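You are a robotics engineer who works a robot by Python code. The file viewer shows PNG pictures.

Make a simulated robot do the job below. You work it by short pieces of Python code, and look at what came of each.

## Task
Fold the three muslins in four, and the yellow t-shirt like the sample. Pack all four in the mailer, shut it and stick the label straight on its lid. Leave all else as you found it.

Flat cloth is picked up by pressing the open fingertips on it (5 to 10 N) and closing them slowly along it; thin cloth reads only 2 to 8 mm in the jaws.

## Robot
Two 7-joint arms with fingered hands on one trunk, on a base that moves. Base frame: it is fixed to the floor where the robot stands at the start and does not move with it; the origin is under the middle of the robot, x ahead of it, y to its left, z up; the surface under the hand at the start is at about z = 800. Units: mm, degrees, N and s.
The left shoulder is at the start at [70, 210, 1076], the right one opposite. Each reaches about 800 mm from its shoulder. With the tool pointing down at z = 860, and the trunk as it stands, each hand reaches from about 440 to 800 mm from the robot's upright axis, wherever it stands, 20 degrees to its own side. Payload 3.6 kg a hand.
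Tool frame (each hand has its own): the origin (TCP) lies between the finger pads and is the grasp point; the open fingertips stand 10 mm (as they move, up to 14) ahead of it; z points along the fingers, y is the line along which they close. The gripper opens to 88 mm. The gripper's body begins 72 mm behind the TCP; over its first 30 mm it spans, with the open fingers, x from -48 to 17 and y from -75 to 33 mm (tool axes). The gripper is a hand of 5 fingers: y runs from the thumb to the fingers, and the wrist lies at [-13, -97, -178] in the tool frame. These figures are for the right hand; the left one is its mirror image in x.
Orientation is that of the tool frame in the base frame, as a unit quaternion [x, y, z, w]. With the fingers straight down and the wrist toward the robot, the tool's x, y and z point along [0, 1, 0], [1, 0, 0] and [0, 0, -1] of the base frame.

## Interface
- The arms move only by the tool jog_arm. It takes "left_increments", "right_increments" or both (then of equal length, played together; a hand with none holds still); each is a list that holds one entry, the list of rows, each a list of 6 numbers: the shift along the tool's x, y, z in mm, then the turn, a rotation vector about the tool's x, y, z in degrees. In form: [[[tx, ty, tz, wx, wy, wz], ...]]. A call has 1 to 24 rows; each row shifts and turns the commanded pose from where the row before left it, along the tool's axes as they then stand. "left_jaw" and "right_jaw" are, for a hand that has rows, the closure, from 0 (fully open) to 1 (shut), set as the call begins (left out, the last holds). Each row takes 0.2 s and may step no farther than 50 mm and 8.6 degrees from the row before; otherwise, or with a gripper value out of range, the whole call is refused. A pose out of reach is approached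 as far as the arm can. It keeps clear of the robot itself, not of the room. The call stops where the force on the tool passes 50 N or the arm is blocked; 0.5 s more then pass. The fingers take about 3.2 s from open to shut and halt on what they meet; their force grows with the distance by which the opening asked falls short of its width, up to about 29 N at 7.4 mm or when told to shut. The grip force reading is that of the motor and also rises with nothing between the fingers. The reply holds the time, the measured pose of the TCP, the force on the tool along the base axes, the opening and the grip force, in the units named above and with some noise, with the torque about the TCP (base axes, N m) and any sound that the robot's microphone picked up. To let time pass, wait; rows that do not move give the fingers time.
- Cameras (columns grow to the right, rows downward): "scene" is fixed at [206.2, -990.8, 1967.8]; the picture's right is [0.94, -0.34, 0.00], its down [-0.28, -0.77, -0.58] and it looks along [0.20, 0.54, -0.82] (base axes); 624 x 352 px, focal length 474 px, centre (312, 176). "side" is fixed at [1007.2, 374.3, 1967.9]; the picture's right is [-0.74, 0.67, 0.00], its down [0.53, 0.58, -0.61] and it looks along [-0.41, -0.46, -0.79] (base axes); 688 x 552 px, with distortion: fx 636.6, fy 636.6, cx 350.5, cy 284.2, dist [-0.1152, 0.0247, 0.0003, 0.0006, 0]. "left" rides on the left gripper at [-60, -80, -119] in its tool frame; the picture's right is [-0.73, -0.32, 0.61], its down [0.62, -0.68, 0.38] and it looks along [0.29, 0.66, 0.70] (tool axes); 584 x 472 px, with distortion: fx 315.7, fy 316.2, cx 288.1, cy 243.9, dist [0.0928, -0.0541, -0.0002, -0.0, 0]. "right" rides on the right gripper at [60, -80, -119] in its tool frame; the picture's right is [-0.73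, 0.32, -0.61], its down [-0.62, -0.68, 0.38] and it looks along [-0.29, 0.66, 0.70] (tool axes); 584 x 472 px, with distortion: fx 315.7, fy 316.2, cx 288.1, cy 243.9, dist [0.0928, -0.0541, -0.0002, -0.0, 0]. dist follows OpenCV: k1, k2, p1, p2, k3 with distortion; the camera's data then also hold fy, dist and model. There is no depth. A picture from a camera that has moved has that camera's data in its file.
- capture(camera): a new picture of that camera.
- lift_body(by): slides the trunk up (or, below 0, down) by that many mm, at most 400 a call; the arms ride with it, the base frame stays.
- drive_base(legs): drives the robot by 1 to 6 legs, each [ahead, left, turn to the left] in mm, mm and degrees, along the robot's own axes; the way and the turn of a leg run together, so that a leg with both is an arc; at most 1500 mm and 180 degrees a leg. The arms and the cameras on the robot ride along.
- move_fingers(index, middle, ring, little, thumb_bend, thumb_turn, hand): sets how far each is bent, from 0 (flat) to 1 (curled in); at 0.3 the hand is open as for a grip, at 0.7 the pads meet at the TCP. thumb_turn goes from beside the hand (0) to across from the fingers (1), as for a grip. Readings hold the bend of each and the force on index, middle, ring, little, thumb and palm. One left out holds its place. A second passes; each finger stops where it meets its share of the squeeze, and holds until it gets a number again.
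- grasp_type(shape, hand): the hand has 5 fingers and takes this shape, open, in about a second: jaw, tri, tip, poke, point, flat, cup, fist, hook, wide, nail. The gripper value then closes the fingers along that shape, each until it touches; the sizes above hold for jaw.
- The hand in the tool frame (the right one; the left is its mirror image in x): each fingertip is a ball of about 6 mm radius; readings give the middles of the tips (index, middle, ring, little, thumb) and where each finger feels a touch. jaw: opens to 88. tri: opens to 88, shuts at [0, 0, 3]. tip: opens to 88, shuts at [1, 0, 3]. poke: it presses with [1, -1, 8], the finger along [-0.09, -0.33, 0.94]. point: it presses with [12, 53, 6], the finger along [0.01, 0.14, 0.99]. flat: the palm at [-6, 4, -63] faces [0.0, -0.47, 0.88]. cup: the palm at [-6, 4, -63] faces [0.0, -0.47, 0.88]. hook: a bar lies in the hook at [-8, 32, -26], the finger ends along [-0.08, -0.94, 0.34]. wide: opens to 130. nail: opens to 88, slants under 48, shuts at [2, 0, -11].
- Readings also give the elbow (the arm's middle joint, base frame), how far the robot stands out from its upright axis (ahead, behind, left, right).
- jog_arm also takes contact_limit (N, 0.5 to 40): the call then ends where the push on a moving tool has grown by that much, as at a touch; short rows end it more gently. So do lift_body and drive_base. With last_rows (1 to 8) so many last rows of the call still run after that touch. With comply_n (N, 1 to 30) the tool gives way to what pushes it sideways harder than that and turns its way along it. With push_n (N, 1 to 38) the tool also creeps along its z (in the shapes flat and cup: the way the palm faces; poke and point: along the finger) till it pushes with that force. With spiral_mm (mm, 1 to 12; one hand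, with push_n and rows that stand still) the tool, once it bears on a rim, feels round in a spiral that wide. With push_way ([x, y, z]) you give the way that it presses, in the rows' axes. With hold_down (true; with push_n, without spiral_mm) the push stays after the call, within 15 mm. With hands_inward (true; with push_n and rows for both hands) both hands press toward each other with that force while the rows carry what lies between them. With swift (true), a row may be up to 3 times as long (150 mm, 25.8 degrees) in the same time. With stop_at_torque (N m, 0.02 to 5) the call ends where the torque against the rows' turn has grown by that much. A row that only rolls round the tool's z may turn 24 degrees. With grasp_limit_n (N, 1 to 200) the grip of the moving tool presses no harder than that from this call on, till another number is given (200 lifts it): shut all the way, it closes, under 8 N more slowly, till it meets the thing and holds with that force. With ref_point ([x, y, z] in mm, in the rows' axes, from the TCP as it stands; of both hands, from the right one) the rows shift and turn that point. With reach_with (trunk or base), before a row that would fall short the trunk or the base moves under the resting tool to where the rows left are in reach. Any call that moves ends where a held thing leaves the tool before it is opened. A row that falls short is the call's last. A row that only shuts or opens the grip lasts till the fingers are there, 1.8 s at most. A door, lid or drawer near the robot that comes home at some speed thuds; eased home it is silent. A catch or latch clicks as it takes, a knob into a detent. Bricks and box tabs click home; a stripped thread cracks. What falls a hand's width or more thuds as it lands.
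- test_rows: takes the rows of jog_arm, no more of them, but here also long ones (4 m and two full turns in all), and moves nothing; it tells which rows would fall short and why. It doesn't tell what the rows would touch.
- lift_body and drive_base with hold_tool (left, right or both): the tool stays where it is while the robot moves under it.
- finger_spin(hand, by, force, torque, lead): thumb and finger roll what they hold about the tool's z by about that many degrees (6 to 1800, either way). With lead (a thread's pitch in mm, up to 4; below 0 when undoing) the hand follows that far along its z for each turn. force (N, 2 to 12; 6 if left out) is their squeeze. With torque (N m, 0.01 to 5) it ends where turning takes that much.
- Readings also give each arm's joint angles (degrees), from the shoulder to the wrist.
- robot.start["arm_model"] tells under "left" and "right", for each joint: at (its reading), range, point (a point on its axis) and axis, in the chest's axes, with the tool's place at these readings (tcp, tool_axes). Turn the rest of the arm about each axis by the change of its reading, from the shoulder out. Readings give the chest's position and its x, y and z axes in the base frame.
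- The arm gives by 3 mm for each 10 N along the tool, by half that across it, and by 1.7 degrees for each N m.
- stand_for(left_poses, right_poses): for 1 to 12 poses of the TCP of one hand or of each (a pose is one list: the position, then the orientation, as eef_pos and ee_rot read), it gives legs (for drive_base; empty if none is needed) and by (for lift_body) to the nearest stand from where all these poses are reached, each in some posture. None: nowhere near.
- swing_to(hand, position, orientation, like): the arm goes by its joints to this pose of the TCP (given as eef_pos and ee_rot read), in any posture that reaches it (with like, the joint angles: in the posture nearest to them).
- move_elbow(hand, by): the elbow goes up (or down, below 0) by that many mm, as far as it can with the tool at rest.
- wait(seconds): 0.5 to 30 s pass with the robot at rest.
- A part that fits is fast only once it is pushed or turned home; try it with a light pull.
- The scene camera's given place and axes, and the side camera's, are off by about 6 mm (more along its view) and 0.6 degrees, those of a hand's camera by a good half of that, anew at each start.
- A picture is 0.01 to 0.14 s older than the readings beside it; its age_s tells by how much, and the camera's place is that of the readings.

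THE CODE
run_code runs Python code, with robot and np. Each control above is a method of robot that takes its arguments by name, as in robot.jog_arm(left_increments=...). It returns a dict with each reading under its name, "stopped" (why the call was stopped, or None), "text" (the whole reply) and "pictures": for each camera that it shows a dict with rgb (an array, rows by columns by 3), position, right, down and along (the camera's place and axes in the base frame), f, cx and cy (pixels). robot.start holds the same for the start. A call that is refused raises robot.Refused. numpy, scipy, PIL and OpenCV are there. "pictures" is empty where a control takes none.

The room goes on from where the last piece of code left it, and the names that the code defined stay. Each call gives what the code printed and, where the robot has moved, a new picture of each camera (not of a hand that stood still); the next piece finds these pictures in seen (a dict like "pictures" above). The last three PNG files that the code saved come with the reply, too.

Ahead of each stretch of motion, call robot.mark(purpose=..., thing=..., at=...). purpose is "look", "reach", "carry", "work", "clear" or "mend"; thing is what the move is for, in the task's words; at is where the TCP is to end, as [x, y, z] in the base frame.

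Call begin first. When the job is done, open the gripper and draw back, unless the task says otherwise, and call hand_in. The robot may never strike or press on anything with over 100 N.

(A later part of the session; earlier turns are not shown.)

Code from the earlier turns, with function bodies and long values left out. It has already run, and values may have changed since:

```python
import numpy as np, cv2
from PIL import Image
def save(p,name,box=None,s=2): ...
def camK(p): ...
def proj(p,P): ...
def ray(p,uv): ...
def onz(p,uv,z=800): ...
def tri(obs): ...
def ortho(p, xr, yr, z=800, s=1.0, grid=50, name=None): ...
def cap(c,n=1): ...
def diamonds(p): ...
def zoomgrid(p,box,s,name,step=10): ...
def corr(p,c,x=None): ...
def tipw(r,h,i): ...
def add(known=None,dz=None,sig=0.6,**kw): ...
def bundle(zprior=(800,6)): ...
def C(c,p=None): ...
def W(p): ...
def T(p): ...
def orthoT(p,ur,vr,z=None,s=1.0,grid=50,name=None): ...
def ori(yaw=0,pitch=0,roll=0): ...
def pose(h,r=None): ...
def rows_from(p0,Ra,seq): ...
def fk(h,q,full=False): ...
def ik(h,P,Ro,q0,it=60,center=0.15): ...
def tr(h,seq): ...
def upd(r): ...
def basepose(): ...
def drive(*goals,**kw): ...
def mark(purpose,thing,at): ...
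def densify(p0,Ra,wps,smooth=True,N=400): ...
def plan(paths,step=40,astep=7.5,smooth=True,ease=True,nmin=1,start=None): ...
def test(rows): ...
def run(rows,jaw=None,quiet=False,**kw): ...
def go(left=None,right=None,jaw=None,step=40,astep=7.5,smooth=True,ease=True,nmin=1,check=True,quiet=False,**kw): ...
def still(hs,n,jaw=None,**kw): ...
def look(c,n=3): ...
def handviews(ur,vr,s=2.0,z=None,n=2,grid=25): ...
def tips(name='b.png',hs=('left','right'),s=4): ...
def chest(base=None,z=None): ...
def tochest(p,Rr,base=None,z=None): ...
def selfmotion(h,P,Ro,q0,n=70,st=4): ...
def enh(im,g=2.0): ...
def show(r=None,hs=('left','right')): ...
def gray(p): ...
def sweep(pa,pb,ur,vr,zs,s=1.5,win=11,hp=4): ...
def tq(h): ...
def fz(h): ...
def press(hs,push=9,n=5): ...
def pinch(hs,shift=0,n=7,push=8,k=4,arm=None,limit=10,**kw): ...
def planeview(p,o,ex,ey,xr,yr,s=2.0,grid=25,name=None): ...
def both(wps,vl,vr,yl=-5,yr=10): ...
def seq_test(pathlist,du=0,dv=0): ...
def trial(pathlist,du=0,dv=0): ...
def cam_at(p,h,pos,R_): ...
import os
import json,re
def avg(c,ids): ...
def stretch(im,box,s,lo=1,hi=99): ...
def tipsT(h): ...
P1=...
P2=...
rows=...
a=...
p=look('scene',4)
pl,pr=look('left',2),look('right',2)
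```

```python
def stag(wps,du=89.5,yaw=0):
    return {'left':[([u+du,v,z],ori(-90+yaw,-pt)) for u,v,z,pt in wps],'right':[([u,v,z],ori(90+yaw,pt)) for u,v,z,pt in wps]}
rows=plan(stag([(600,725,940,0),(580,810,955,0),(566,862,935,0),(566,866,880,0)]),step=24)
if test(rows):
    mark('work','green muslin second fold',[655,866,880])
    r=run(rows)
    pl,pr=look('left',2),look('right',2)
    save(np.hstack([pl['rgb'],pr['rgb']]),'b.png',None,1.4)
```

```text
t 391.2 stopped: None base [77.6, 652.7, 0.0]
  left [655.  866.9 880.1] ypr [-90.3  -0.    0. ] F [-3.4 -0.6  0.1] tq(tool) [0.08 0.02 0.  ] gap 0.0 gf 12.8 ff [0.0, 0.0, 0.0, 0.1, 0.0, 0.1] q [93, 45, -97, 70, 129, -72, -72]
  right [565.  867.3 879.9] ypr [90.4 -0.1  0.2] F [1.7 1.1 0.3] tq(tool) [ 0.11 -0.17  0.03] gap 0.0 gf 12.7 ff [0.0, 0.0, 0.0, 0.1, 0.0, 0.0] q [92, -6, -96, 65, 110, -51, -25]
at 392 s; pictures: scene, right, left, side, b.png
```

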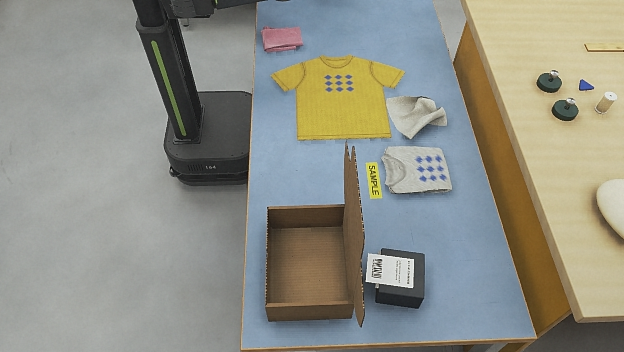

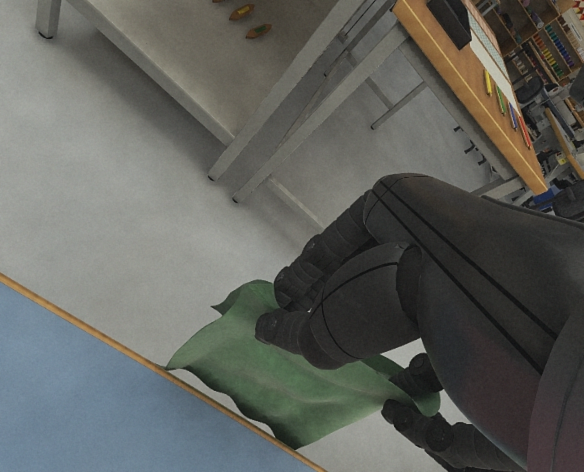

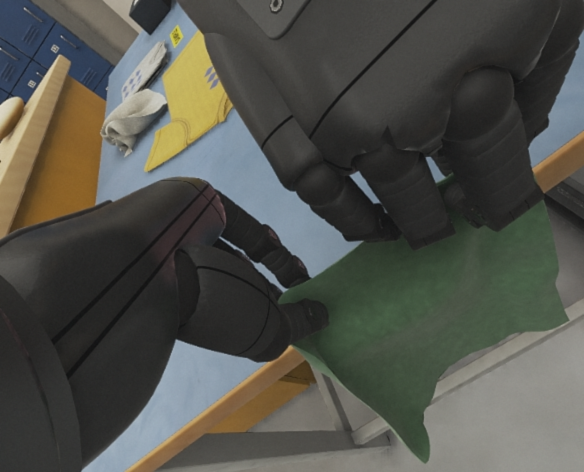

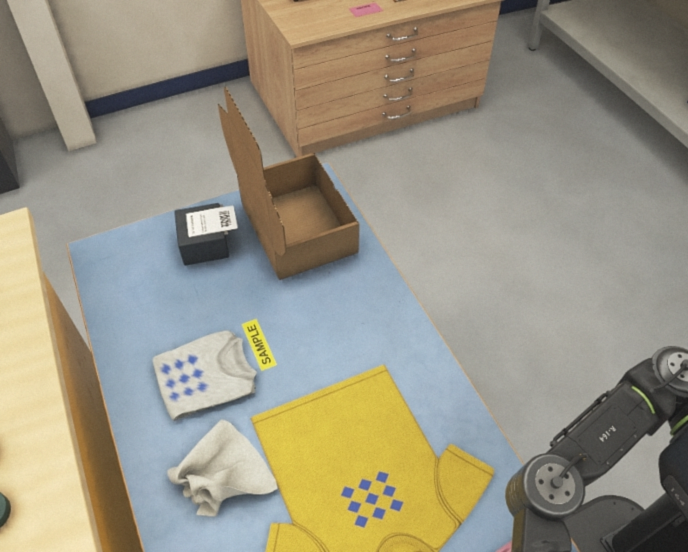

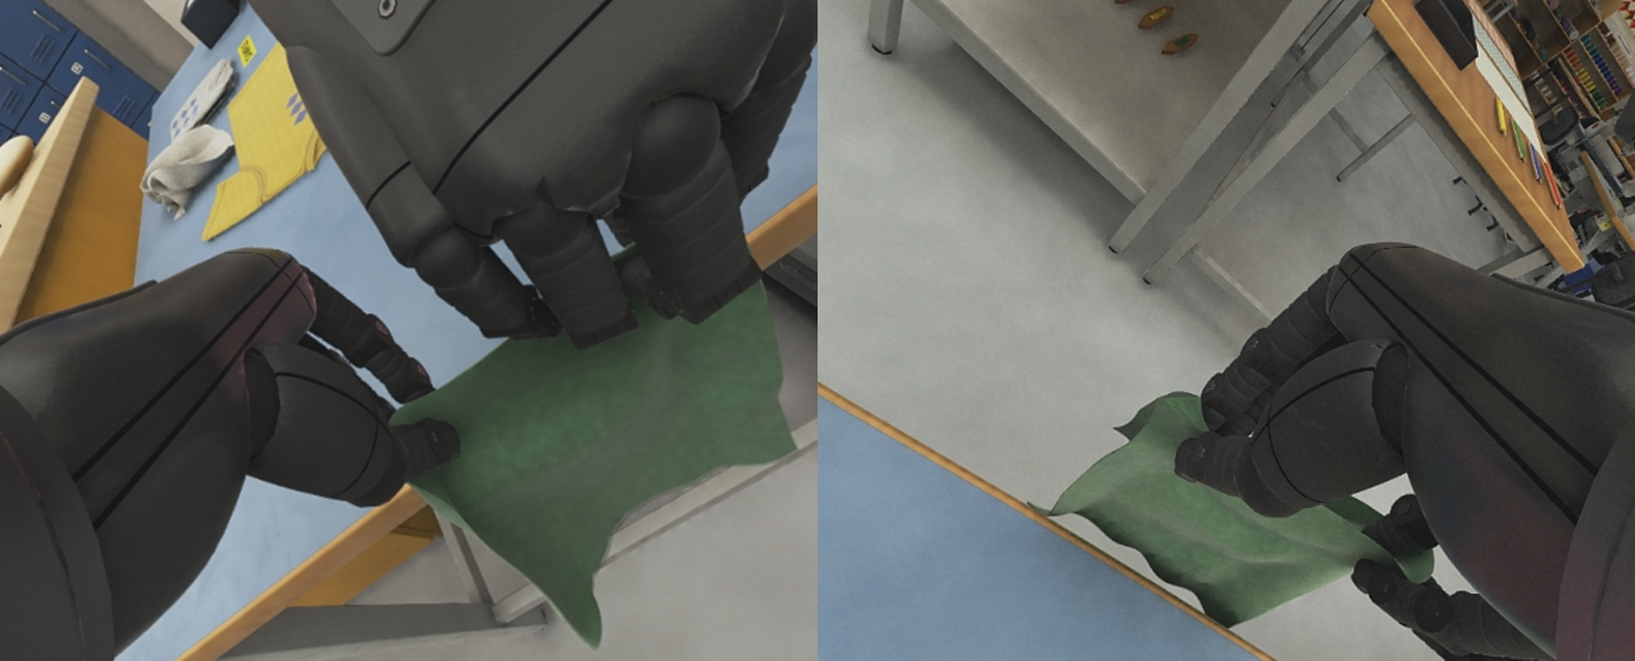

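```python
rows=plan(stag([(566,852,846,0),(566,818,830,0),(566,740,827,5),(566,680,823,10)]),step=24)
if test(rows):
    r=run(rows,quiet=True)
    pl,pr=look('left',2),look('right',2)
    save(np.hstack([pl['rgb'],pr['rgb']]),'c.png',None,1.4)
    mark('clear','green muslin',[655,662,870])
    r=run(plan(stag([(566,674,822,10),(566,662,822,10)]),nmin=5,ease=False),jaw=0.62,quiet=True)
    r=go(left=[([658,664,850],ori(-90,-6)),([672,740,885],ori(-85,0))],right=[([566,660,850],ori(90,6)),([560,640,880],ori(88,0))],step=24)
    p=look('scene',4);save(p,'s.png',(290,0,380,60),12)
    pl,pr=handviews((520,720),(620,830),s=3.2)
```

```text
t 399.0 stopped: None base [77.6, 652.7, 0.0]
  left [672.3 740.6 885.6] ypr [-84.9  -0.3  -0.3] F [-0.2 -0.3  0. ] tq(tool) [0.02 0.02 0.01] gap 34.3 gf 0.0 ff [0.1, 0.0, 0.1, 0.1, 0.1, 0.1] q [93, 31, -97, 70, 124, -62, -55]
  right [560.5 640.8 880.4] ypr [88.   0.1  0. ] F [-1.5  0.4 -0.7] tq(tool) [ 0.03 -0.15  0.08] gap 33.9 gf 0.1 ff [0.0, 0.0, 0.0, 0.0, 0.0, 0.0] q [89, 35, -90, 100, 105, -55, -28]
at 399 s; pictures: scene, right, left, side, c.png, s.png, a.png
```

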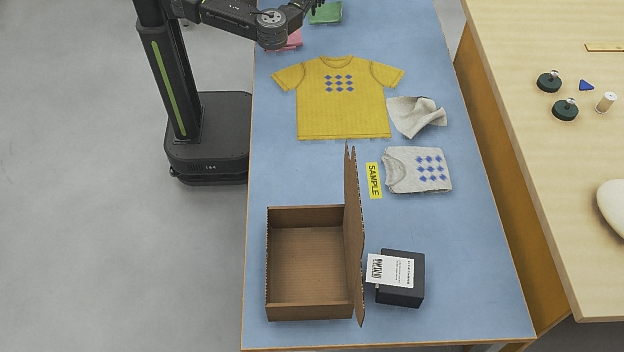

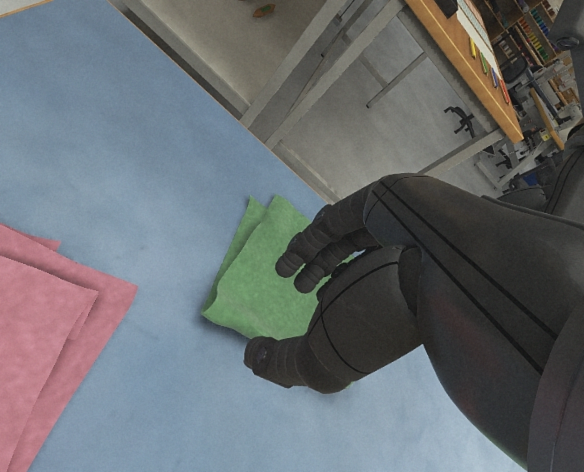

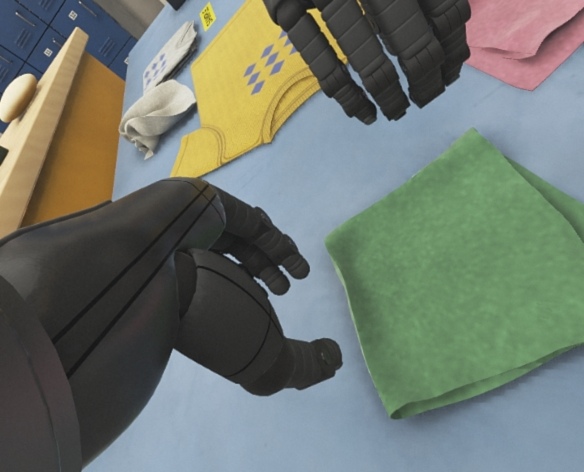

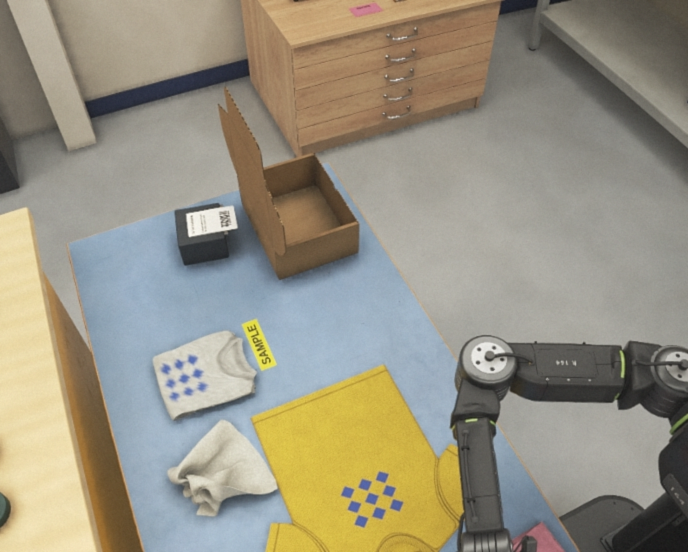

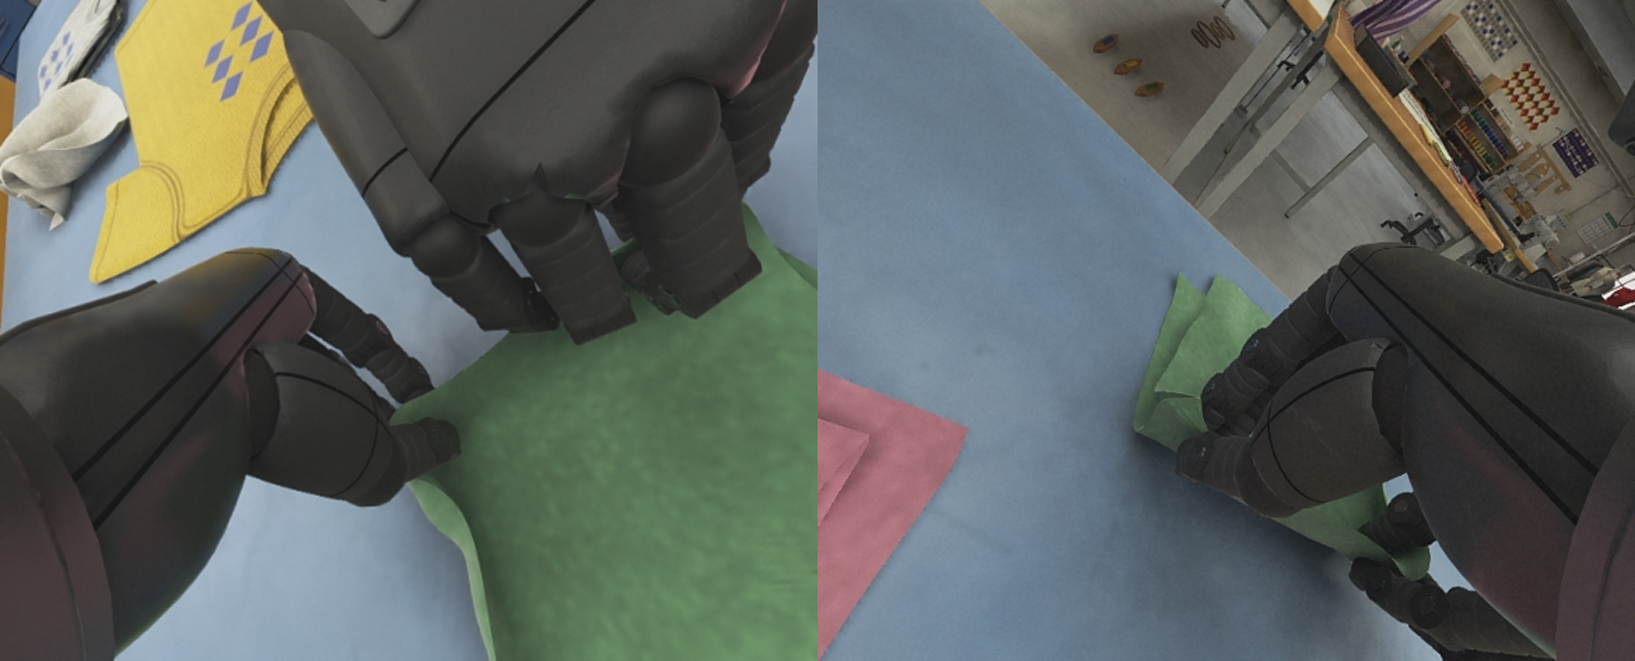

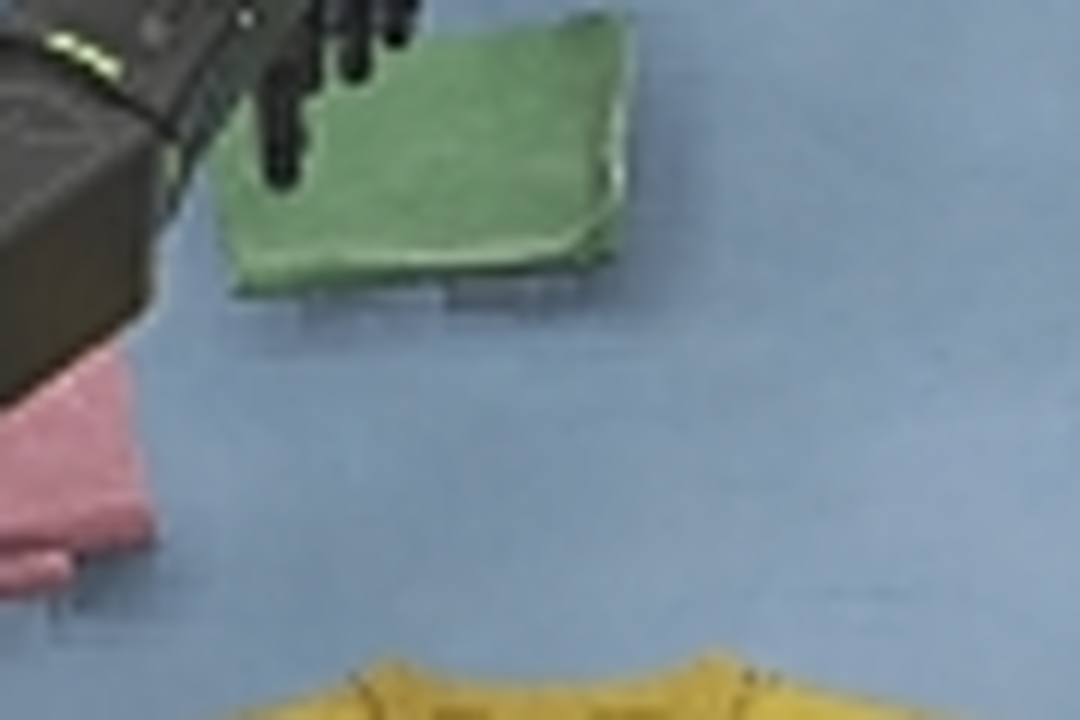

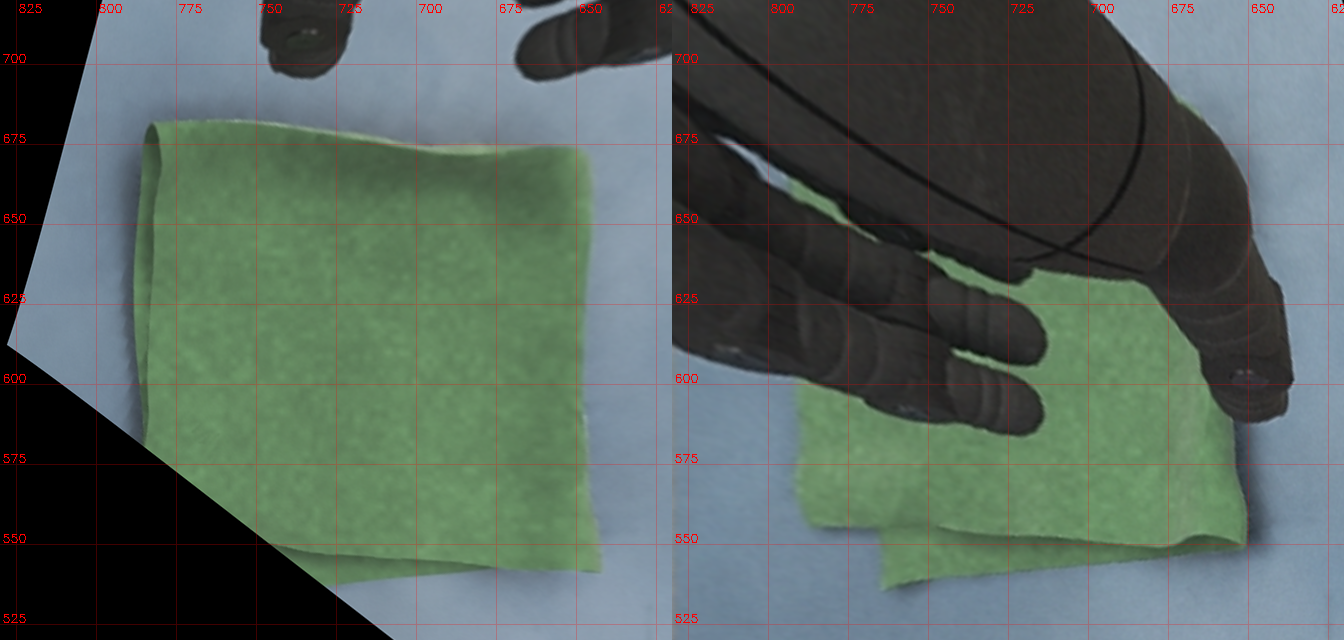

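```python
fs=sorted(os.listdir('pics'));idx={}
for f in fs:
    m=re.match(r'(\d+)_(\w+)\.png',f)
    if m: idx.setdefault(m.group(2),[]).append(int(m.group(1)))
for k in idx: idx[k].sort()
def loadp(c,i):
    j=json.load(open(f'pics/{i}_{c}.json'));p=dict(j)
    for k in ('position','right','down','along'): p[k]=np.array(p[k],float)
    p['rgb']=np.array(Image.open(f'pics/{i}_{c}.png').convert('RGB'));return p
def pinkarea(im):
    a=im.astype(int);return ((a[...,0]>a[...,1]+35)&(a[...,2]>a[...,1]+5)).sum()
for c in ('left','right'):
    L=[(pinkarea(np.array(Image.open(f'pics/{i}_{c}.png').convert('RGB'))),i) for i in idx[c] if i>740]
    print(c,sorted(L,reverse=True)[:14])
```

```text
left [(np.int64(7324), 1219), (np.int64(6970), 1215), (np.int64(6846), 1216), (np.int64(6144), 902), (np.int64(5768), 899), (np.int64(5695), 893), (np.int64(5628), 900), (np.int64(5532), 892), (np.int64(5366), 901), (np.int64(5290), 903), (np.int64(4677), 879), (np.int64(4497), 883), (np.int64(4487), 880), (np.int64(3945), 920)]
right [(np.int64(40663), 813), (np.int64(40530), 814), (np.int64(39224), 808), (np.int64(39184), 807), (np.int64(38111), 801), (np.int64(37695), 800), (np.int64(37671), 809), (np.int64(37380), 799), (np.int64(33657), 838), (np.int64(33462), 841), (np.int64(33292), 832), (np.int64(33264), 833), (np.int64(32843), 839), (np.int64(32819), 840)]
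at 399 s; pictures: none, as the robot has not moved
```

```python
Image.fromarray(stretch(avg('left',[899,900,902]),(300,0,510,90),8)).save('a.png')
Image.fromarray(stretch(avg('right',[799,800,801]),(0,0,250,330),4)).save('b.png')
q=corr(loadp('right',800),'right');q['rgb']=avg('right',[799,800,801])
q2=corr(loadp('left',900),'left');q2['rgb']=avg('left',[899,900,902])
Image.fromarray(np.hstack([orthoT(q2,(350,540),(480,670),z=806,s=3.5,grid=25),orthoT(q,(350,540),(480,670),z=806,s=3.5,grid=25)])).save('c.png')
```

```text
at 399 s; pictures: a.png, b.png, c.png
```

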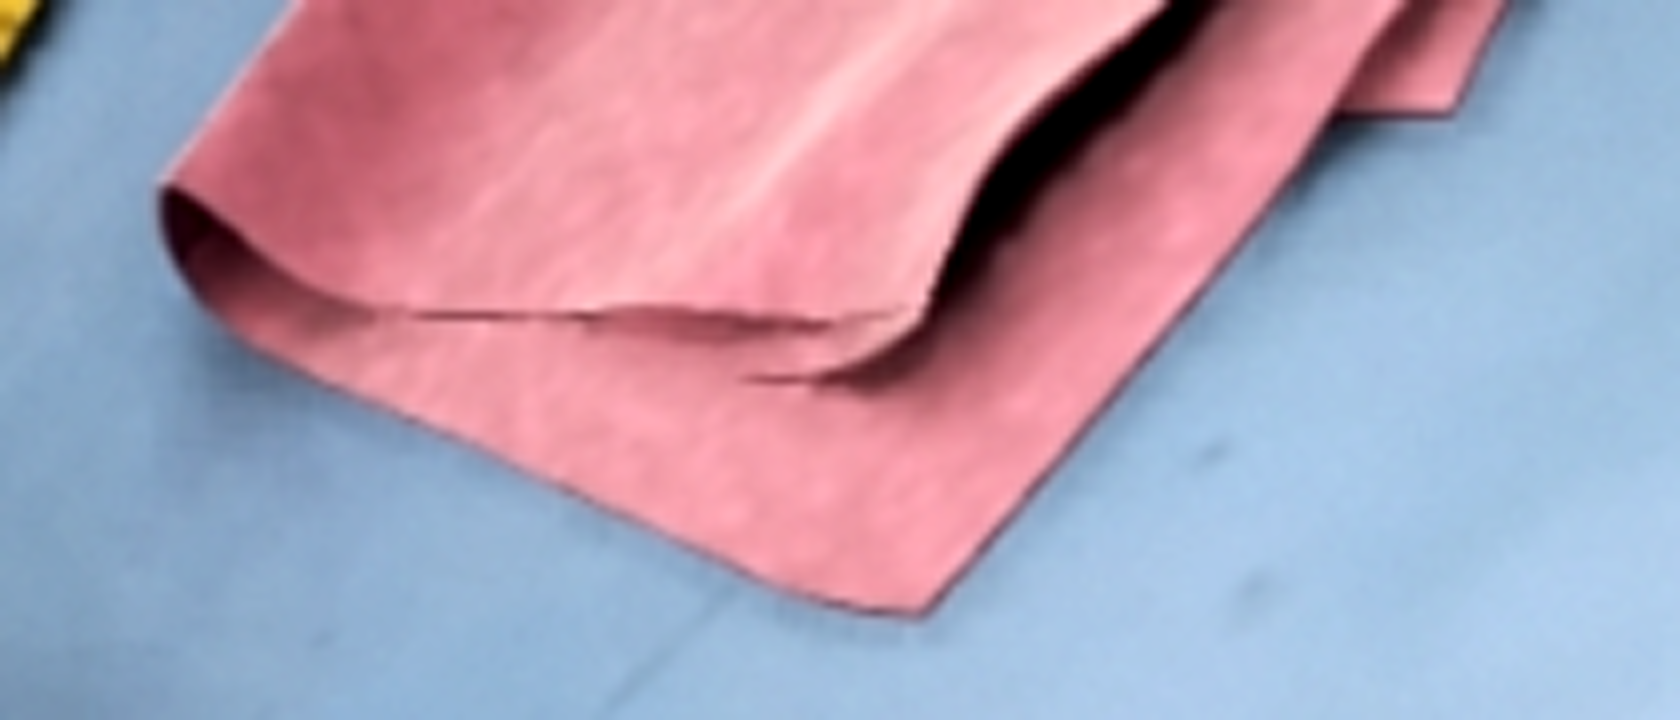

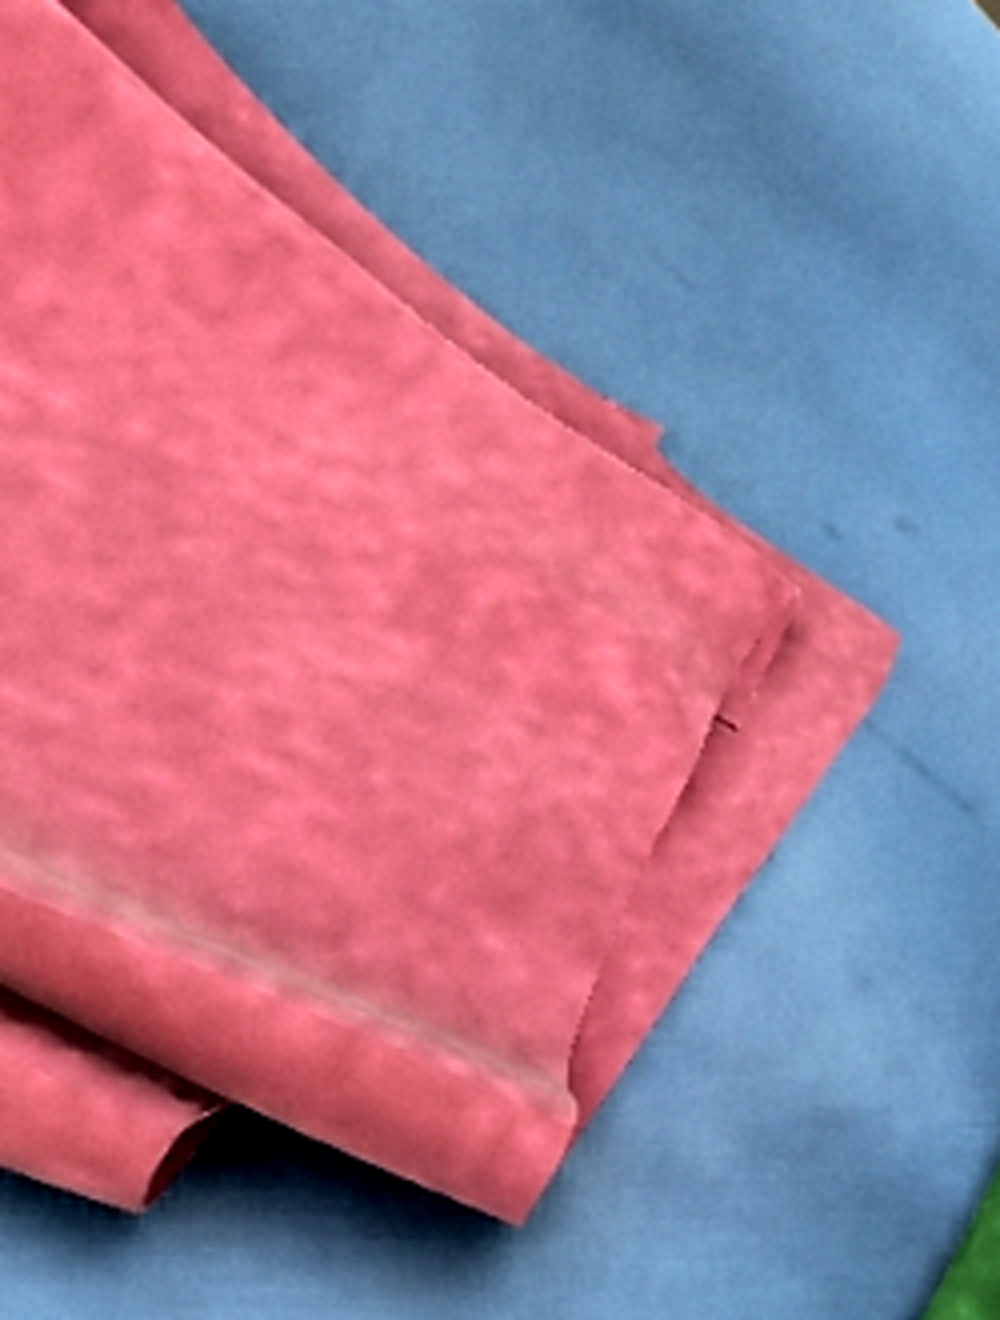

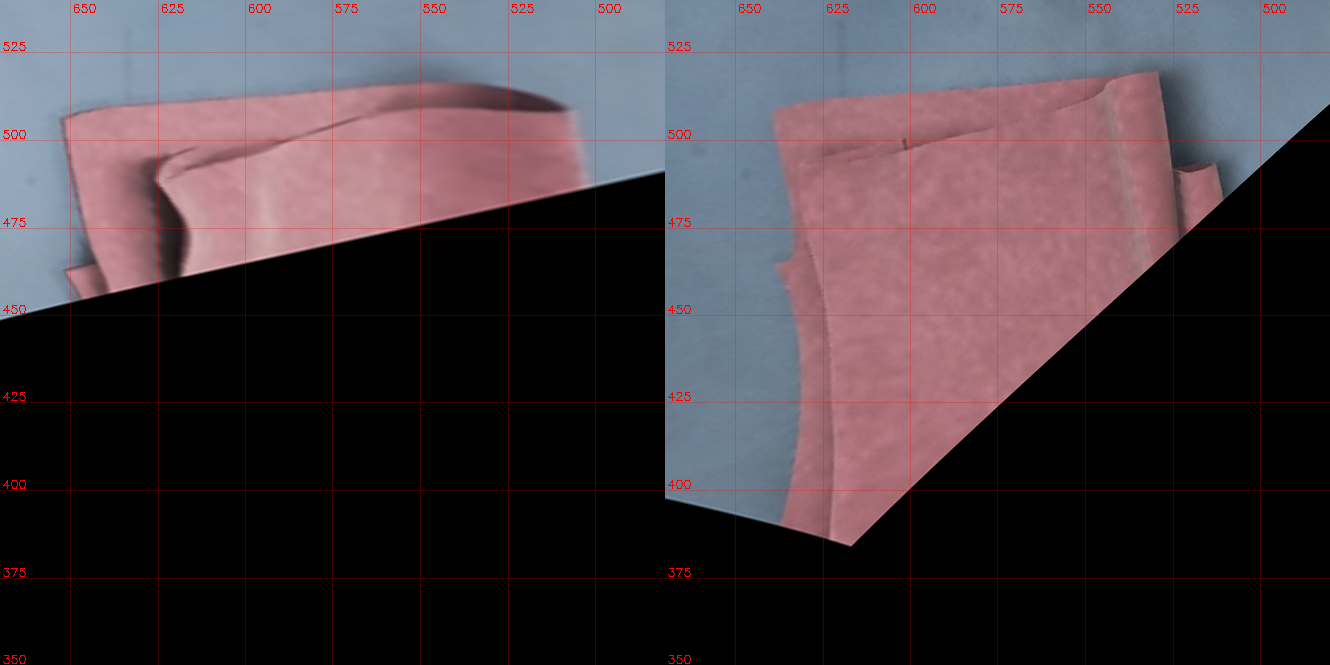

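```python
ps,pd=look('scene',6),look('side',6)
a_=orthoT(pd,(370,1000),(-180,500),z=803,s=1.6,grid=50);b_=orthoT(ps,(370,1000),(-180,500),z=803,s=1.6,grid=50)
Image.fromarray(a_).save('a.png');Image.fromarray(b_).save('b.png')
a_=orthoT(pd,(720,960),(-170,60),z=815,s=3.5,grid=25);b_=orthoT(ps,(720,960),(-170,60),z=815,s=3.5,grid=25)
Image.fromarray(np.hstack([a_,b_])).save('c.png')
```

```text
at 399 s; pictures: a.png, b.png, c.png
```

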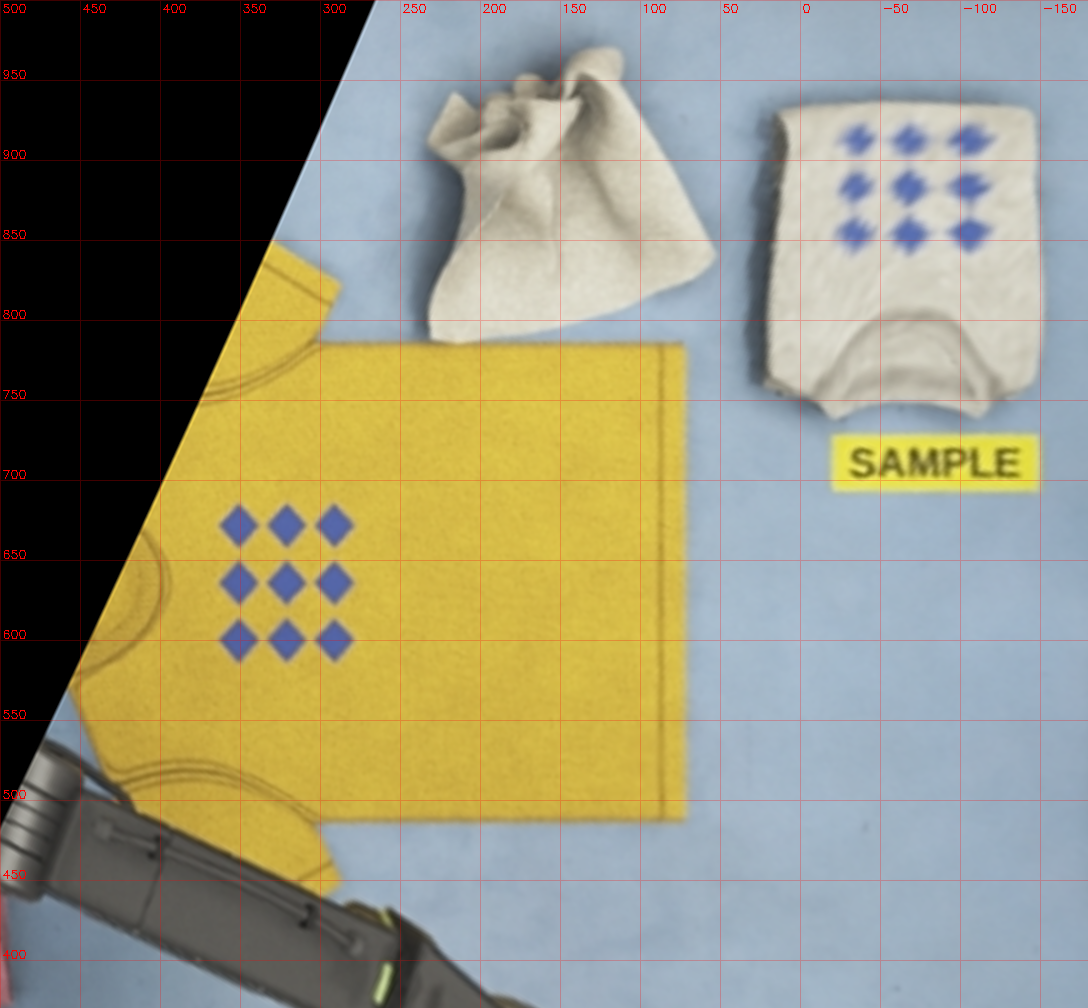

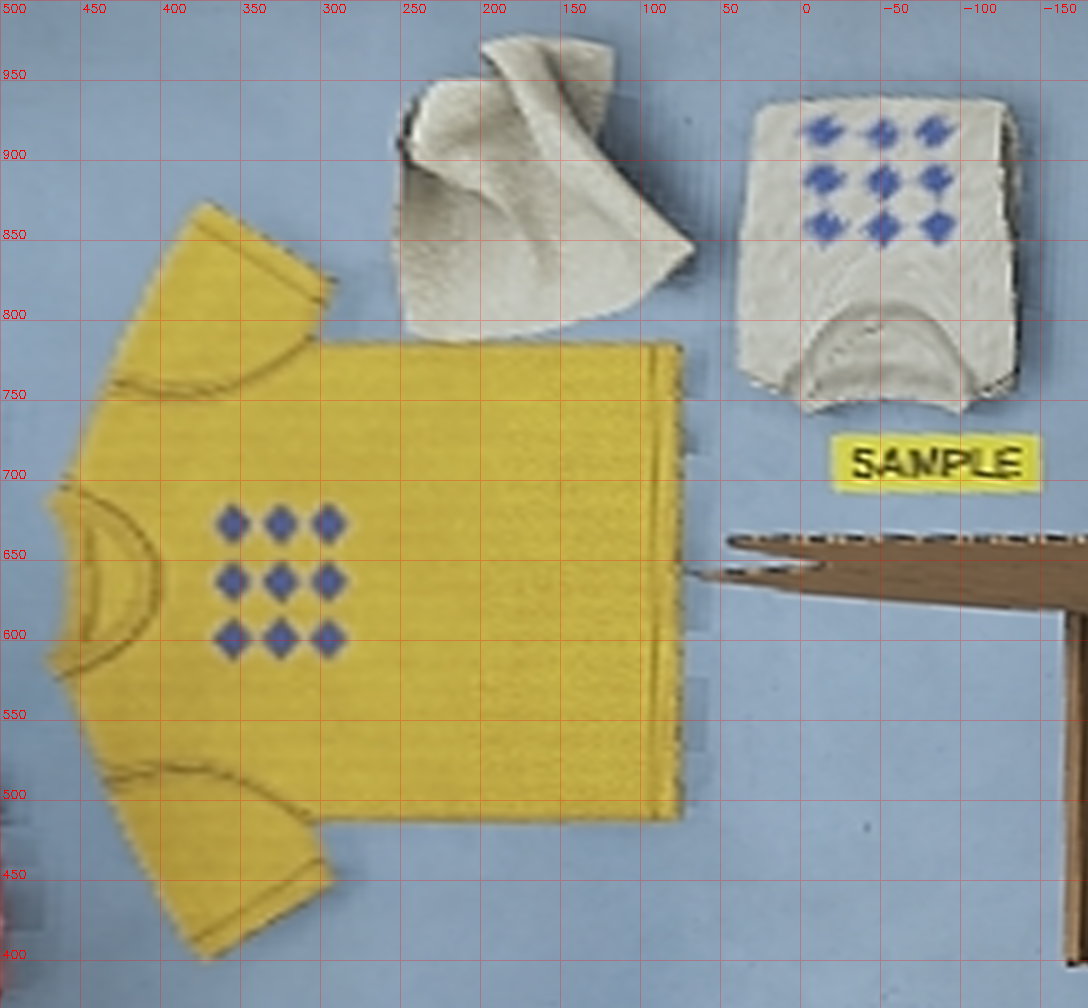

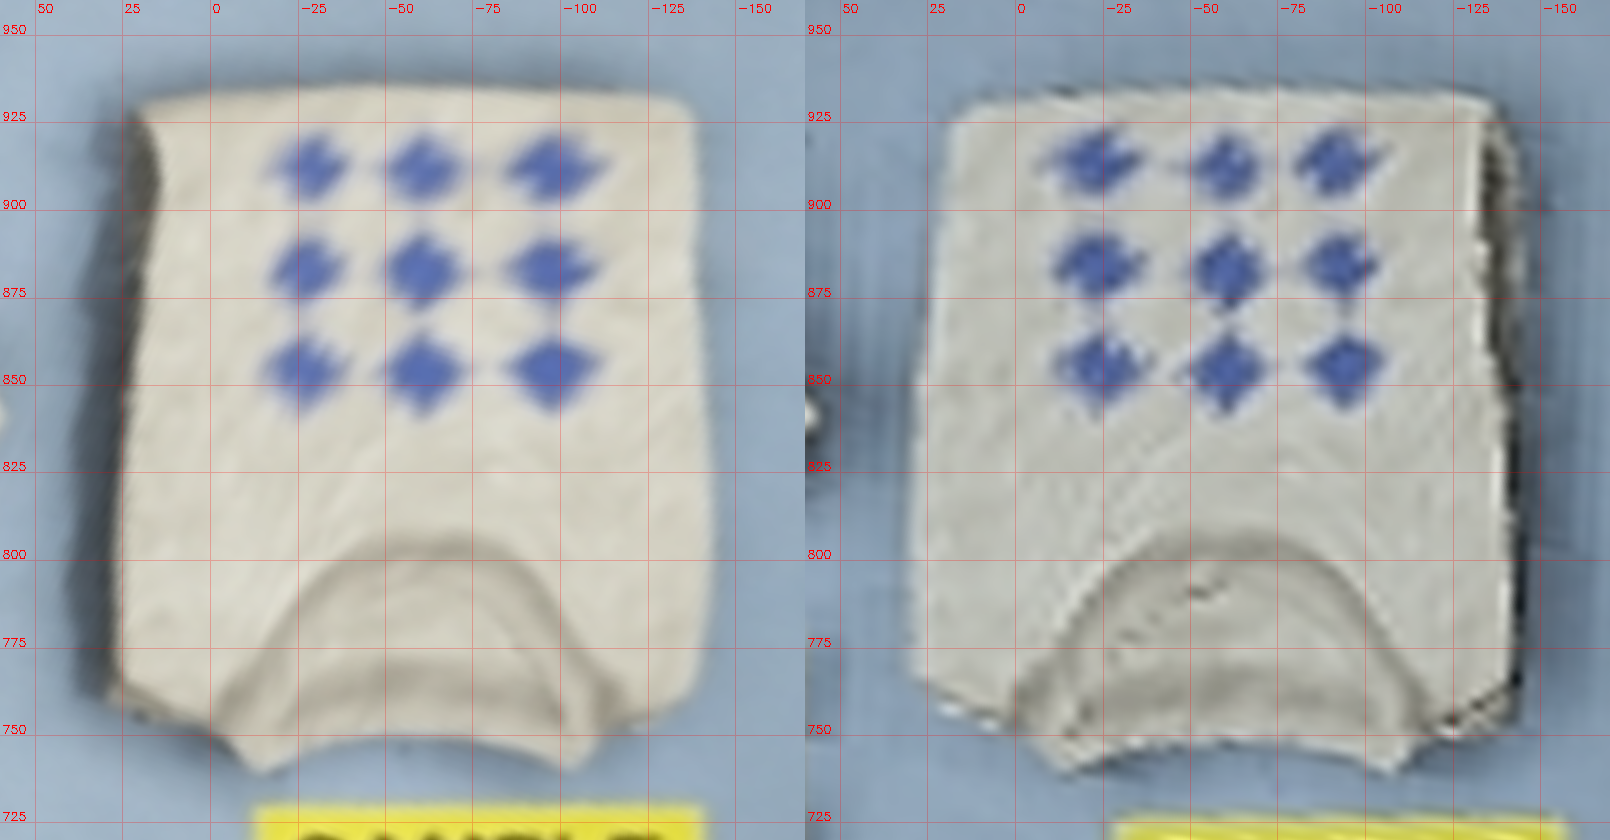

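```python
B=(42,262,0)
u0,v0,_=basepose();du,dv=B[0]-u0,B[1]-v0
Q1={'left':[([716,426,870],ori(0)),([716,426,812],ori(0))],'right':[([716,93,870],ori(0)),([716,93,812],ori(0))]}
Q2=both([(725,900,4),(760,1040,14),(800,1140,24),(775,1095,20),(640,965,10),(530,860,8),(492,822,8)],426,93,0,0)
trial([Q1,Q2],du,dv)
mark('reach','yellow t-shirt',[716,426,870])
rows=plan({'left':[([700,780,890],ori(-45)),([716-du,426-dv,880],ori(0))],'right':[([640,550,890],ori(45)),([716-du,93-dv,880],ori(0))]},step=40,astep=8.2)
if test(rows):
    r=run(rows,jaw=0.45,quiet=True)
    r=drive(B)
    pl,pr=handviews((600,900),(40,500),s=1.7)
```

```text
every row is in reach
left fingertips at the last pose, as now bent (base frame): [[771.0, 606.0, 822.0], [775.0, 619.0, 822.0], [779.0, 633.0, 825.0], [783.0, 645.0, 835.0], [728.0, 625.0, 816.0]]
right fingertips at the last pose, as now bent (base frame): [[672.0, 299.0, 822.0], [668.0, 286.0, 822.0], [663.0, 272.0, 825.0], [659.0, 260.0, 835.0], [626.0, 309.0, 817.0]]
t 405.0 stopped: None base [42.2, 262.9, 0.0]
  left [715.8 422.8 880.3] ypr [ 0.1  0.2 -0.1] F [-0.4 -0.1  0.2] tq(tool) [-0.02  0.01  0.  ] gap 46.9 gf 0.0 ff [0.1, 0.1, 0.0, 0.1, 0.1, 0.1] q [108, 29, -122, 78, 78, -47, 59]
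  right [714.9  89.4 879.7] ypr [-0.2  0.1  0.1] F [-1.6  0.4 -0.6] tq(tool) [-0.22 -0.09  0.05] gap 46.9 gf 0.2 ff [0.0, 0.0, 0.0, 0.1, 0.1, 0.0] q [96, 34, -102, 78, 67, -57, 54]
at 405 s; pictures: scene, right, left, side, a.png
```

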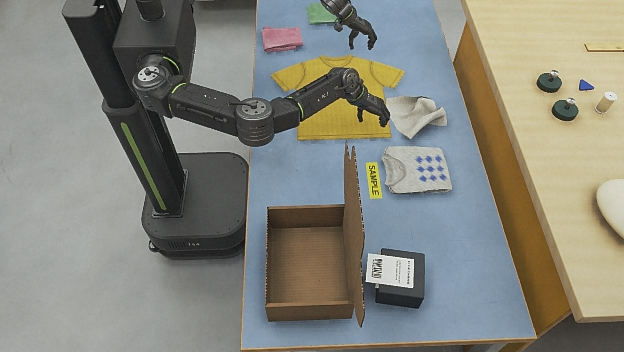

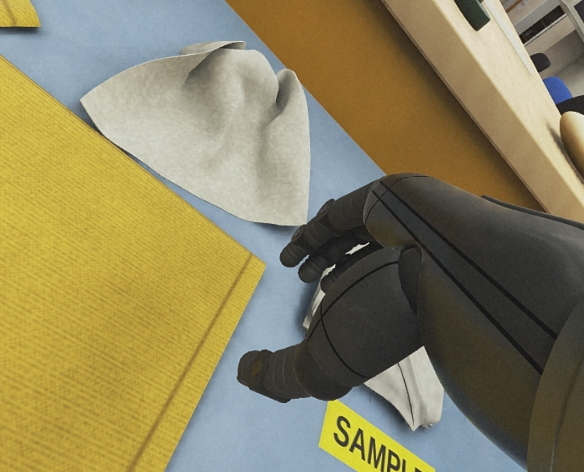

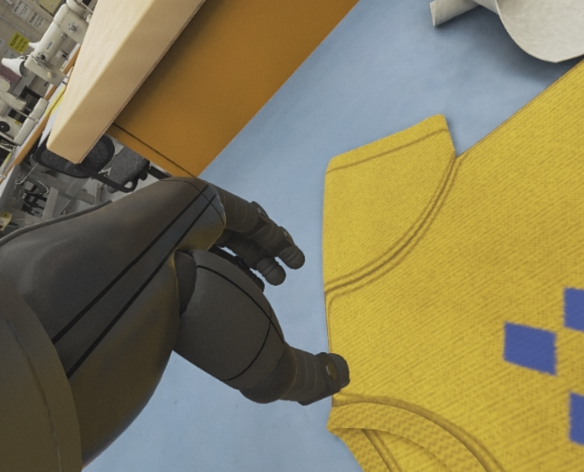

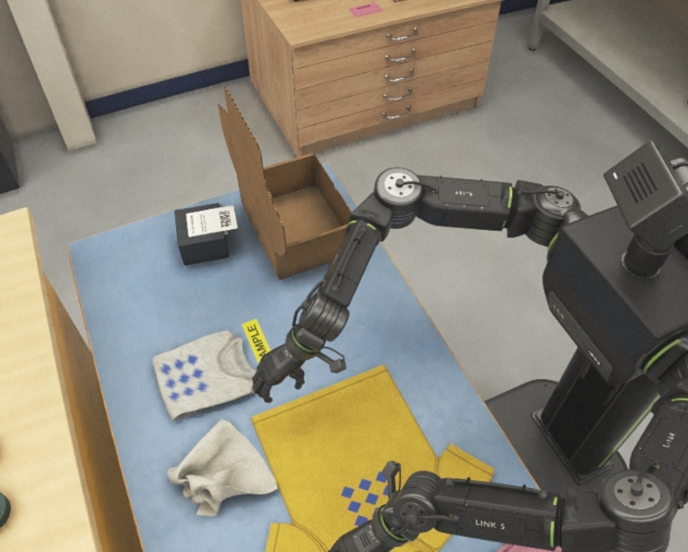

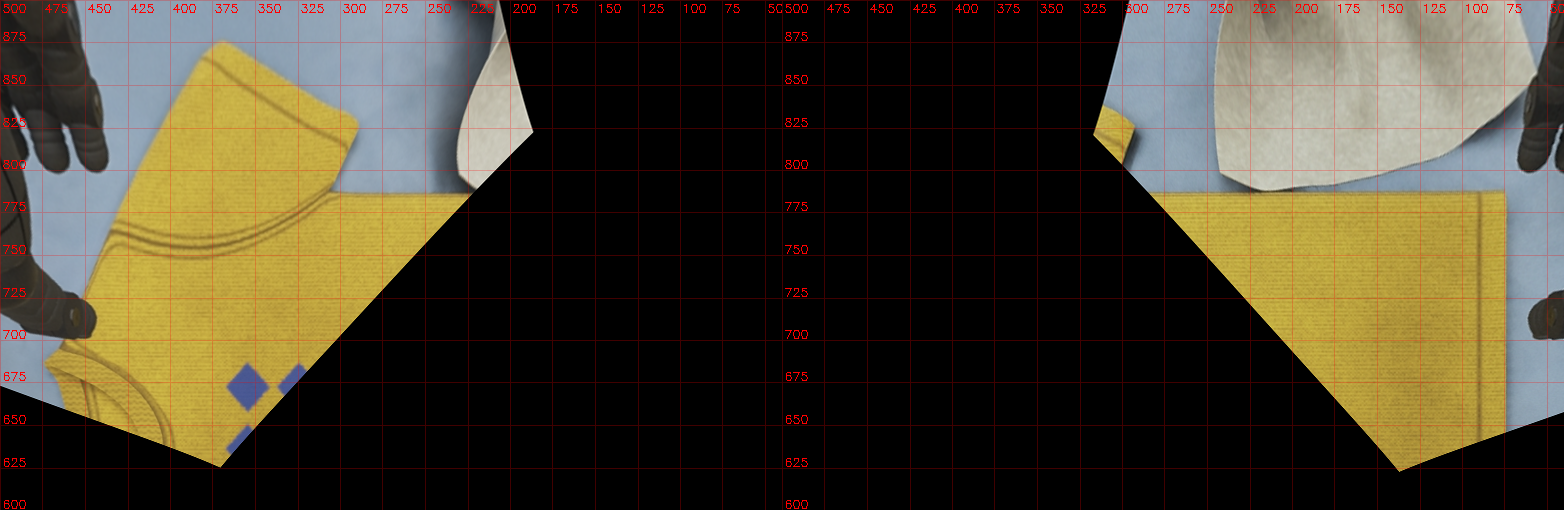

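```python
r=go(left=[([715,423,817],ori(0,0))],right=[([715,95,817],ori(0,0))],step=18,quiet=True)
a=press(['left','right'],push=10)
tips('c.png')
r=pinch(['left','right'],shift=0,push=10,n=11,limit=14,arm=a)
tips('t.png')
mark('work','yellow t-shirt first side fold',[725,423,890])
r=go(left=[([715,423,826],ori(0,0)),([722,423,885],ori(0,4))],right=[([715,95,826],ori(0,0)),([722,95,885],ori(0,4))],step=16)
pl,pr=look('left',2),look('right',2)
save(np.hstack([pl['rgb'],pr['rgb']]),'b.png',None,1.4)
```

```text
t 408.3 stopped: None base [42.2, 262.9, 0.0]
  left [714.2 423.3 811.1] ypr [ 0.1  0.3 -0.2] F [ 1.2  1.6 11.2] tq(tool) [ 0.02 -0.05  0.03] gap 49.7 gf 0.1 ff [0.0, 0.0, 0.1, 0.1, 0.0, 0.0] q [100, 28, -124, 75, 70, -41, 65]
  right [714.7  95.4 811.6] ypr [-0.3  0.4  0.1] F [ 0.3 -0.  11.9] tq(tool) [-0.06 -0.14  0.07] gap 47.9 gf 0.1 ff [0.0, 0.0, 0.0, 0.0, 0.0, 0.0] q [88, 32, -103, 75, 60, -52, 58]
left push 10.6 arm toward fingers -4.3 half span 30.9
right push 12.2 arm toward fingers -6.8 half span 29.9
t 411.1 stopped: None base [42.1, 262.9, 0.0]
  left [714.1 423.2 811.2] ypr [ 0.1  0.2 -0.1] F [-2.4  0.6  9.9] tq(tool) [ 0.03 -0.02  0.04] gap 0.0 gf 13.6 ff [0.0, 0.0, 0.0, 0.1, 0.0, 0.1] q [100, 28, -124, 75, 71, -41, 64]
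  right [714.1  96.7 812.2] ypr [-0.2  0.1  0.2] F [-2.5  0.3  9.8] tq(tool) [ 0.02 -0.15  0.08] gap 0.0 gf 14.4 ff [0.1, 0.0, 0.0, 0.0, 0.0, 0.1] q [88, 32, -103, 75, 61, -52, 58]
t 413.4 stopped: None base [42.2, 262.9, 0.0]
  left [723.2 422.9 880.7] ypr [0.1 3.6 0.1] F [-0.5 -0.5  0.5] tq(tool) [0.   0.01 0.01] gap 0.0 gf 14.2 ff [0.0, 0.1, 0.0, 0.0, 0.0, 0.1] q [107, 30, -122, 79, 72, -45, 63]
  right [722.9  93.9 878.9] ypr [ 0.2  3.6 -0.2] F [-0.7  1.7 -0.7] tq(tool) [-0.09 -0.13  0.09] gap 0.0 gf 14.0 ff [0.1, 0.0, 0.0, 0.0, 0.0, 0.0] q [94, 34, -100, 79, 61, -56, 56]
at 413 s; pictures: scene, right, left, side, c.png, t.png, b.png
```

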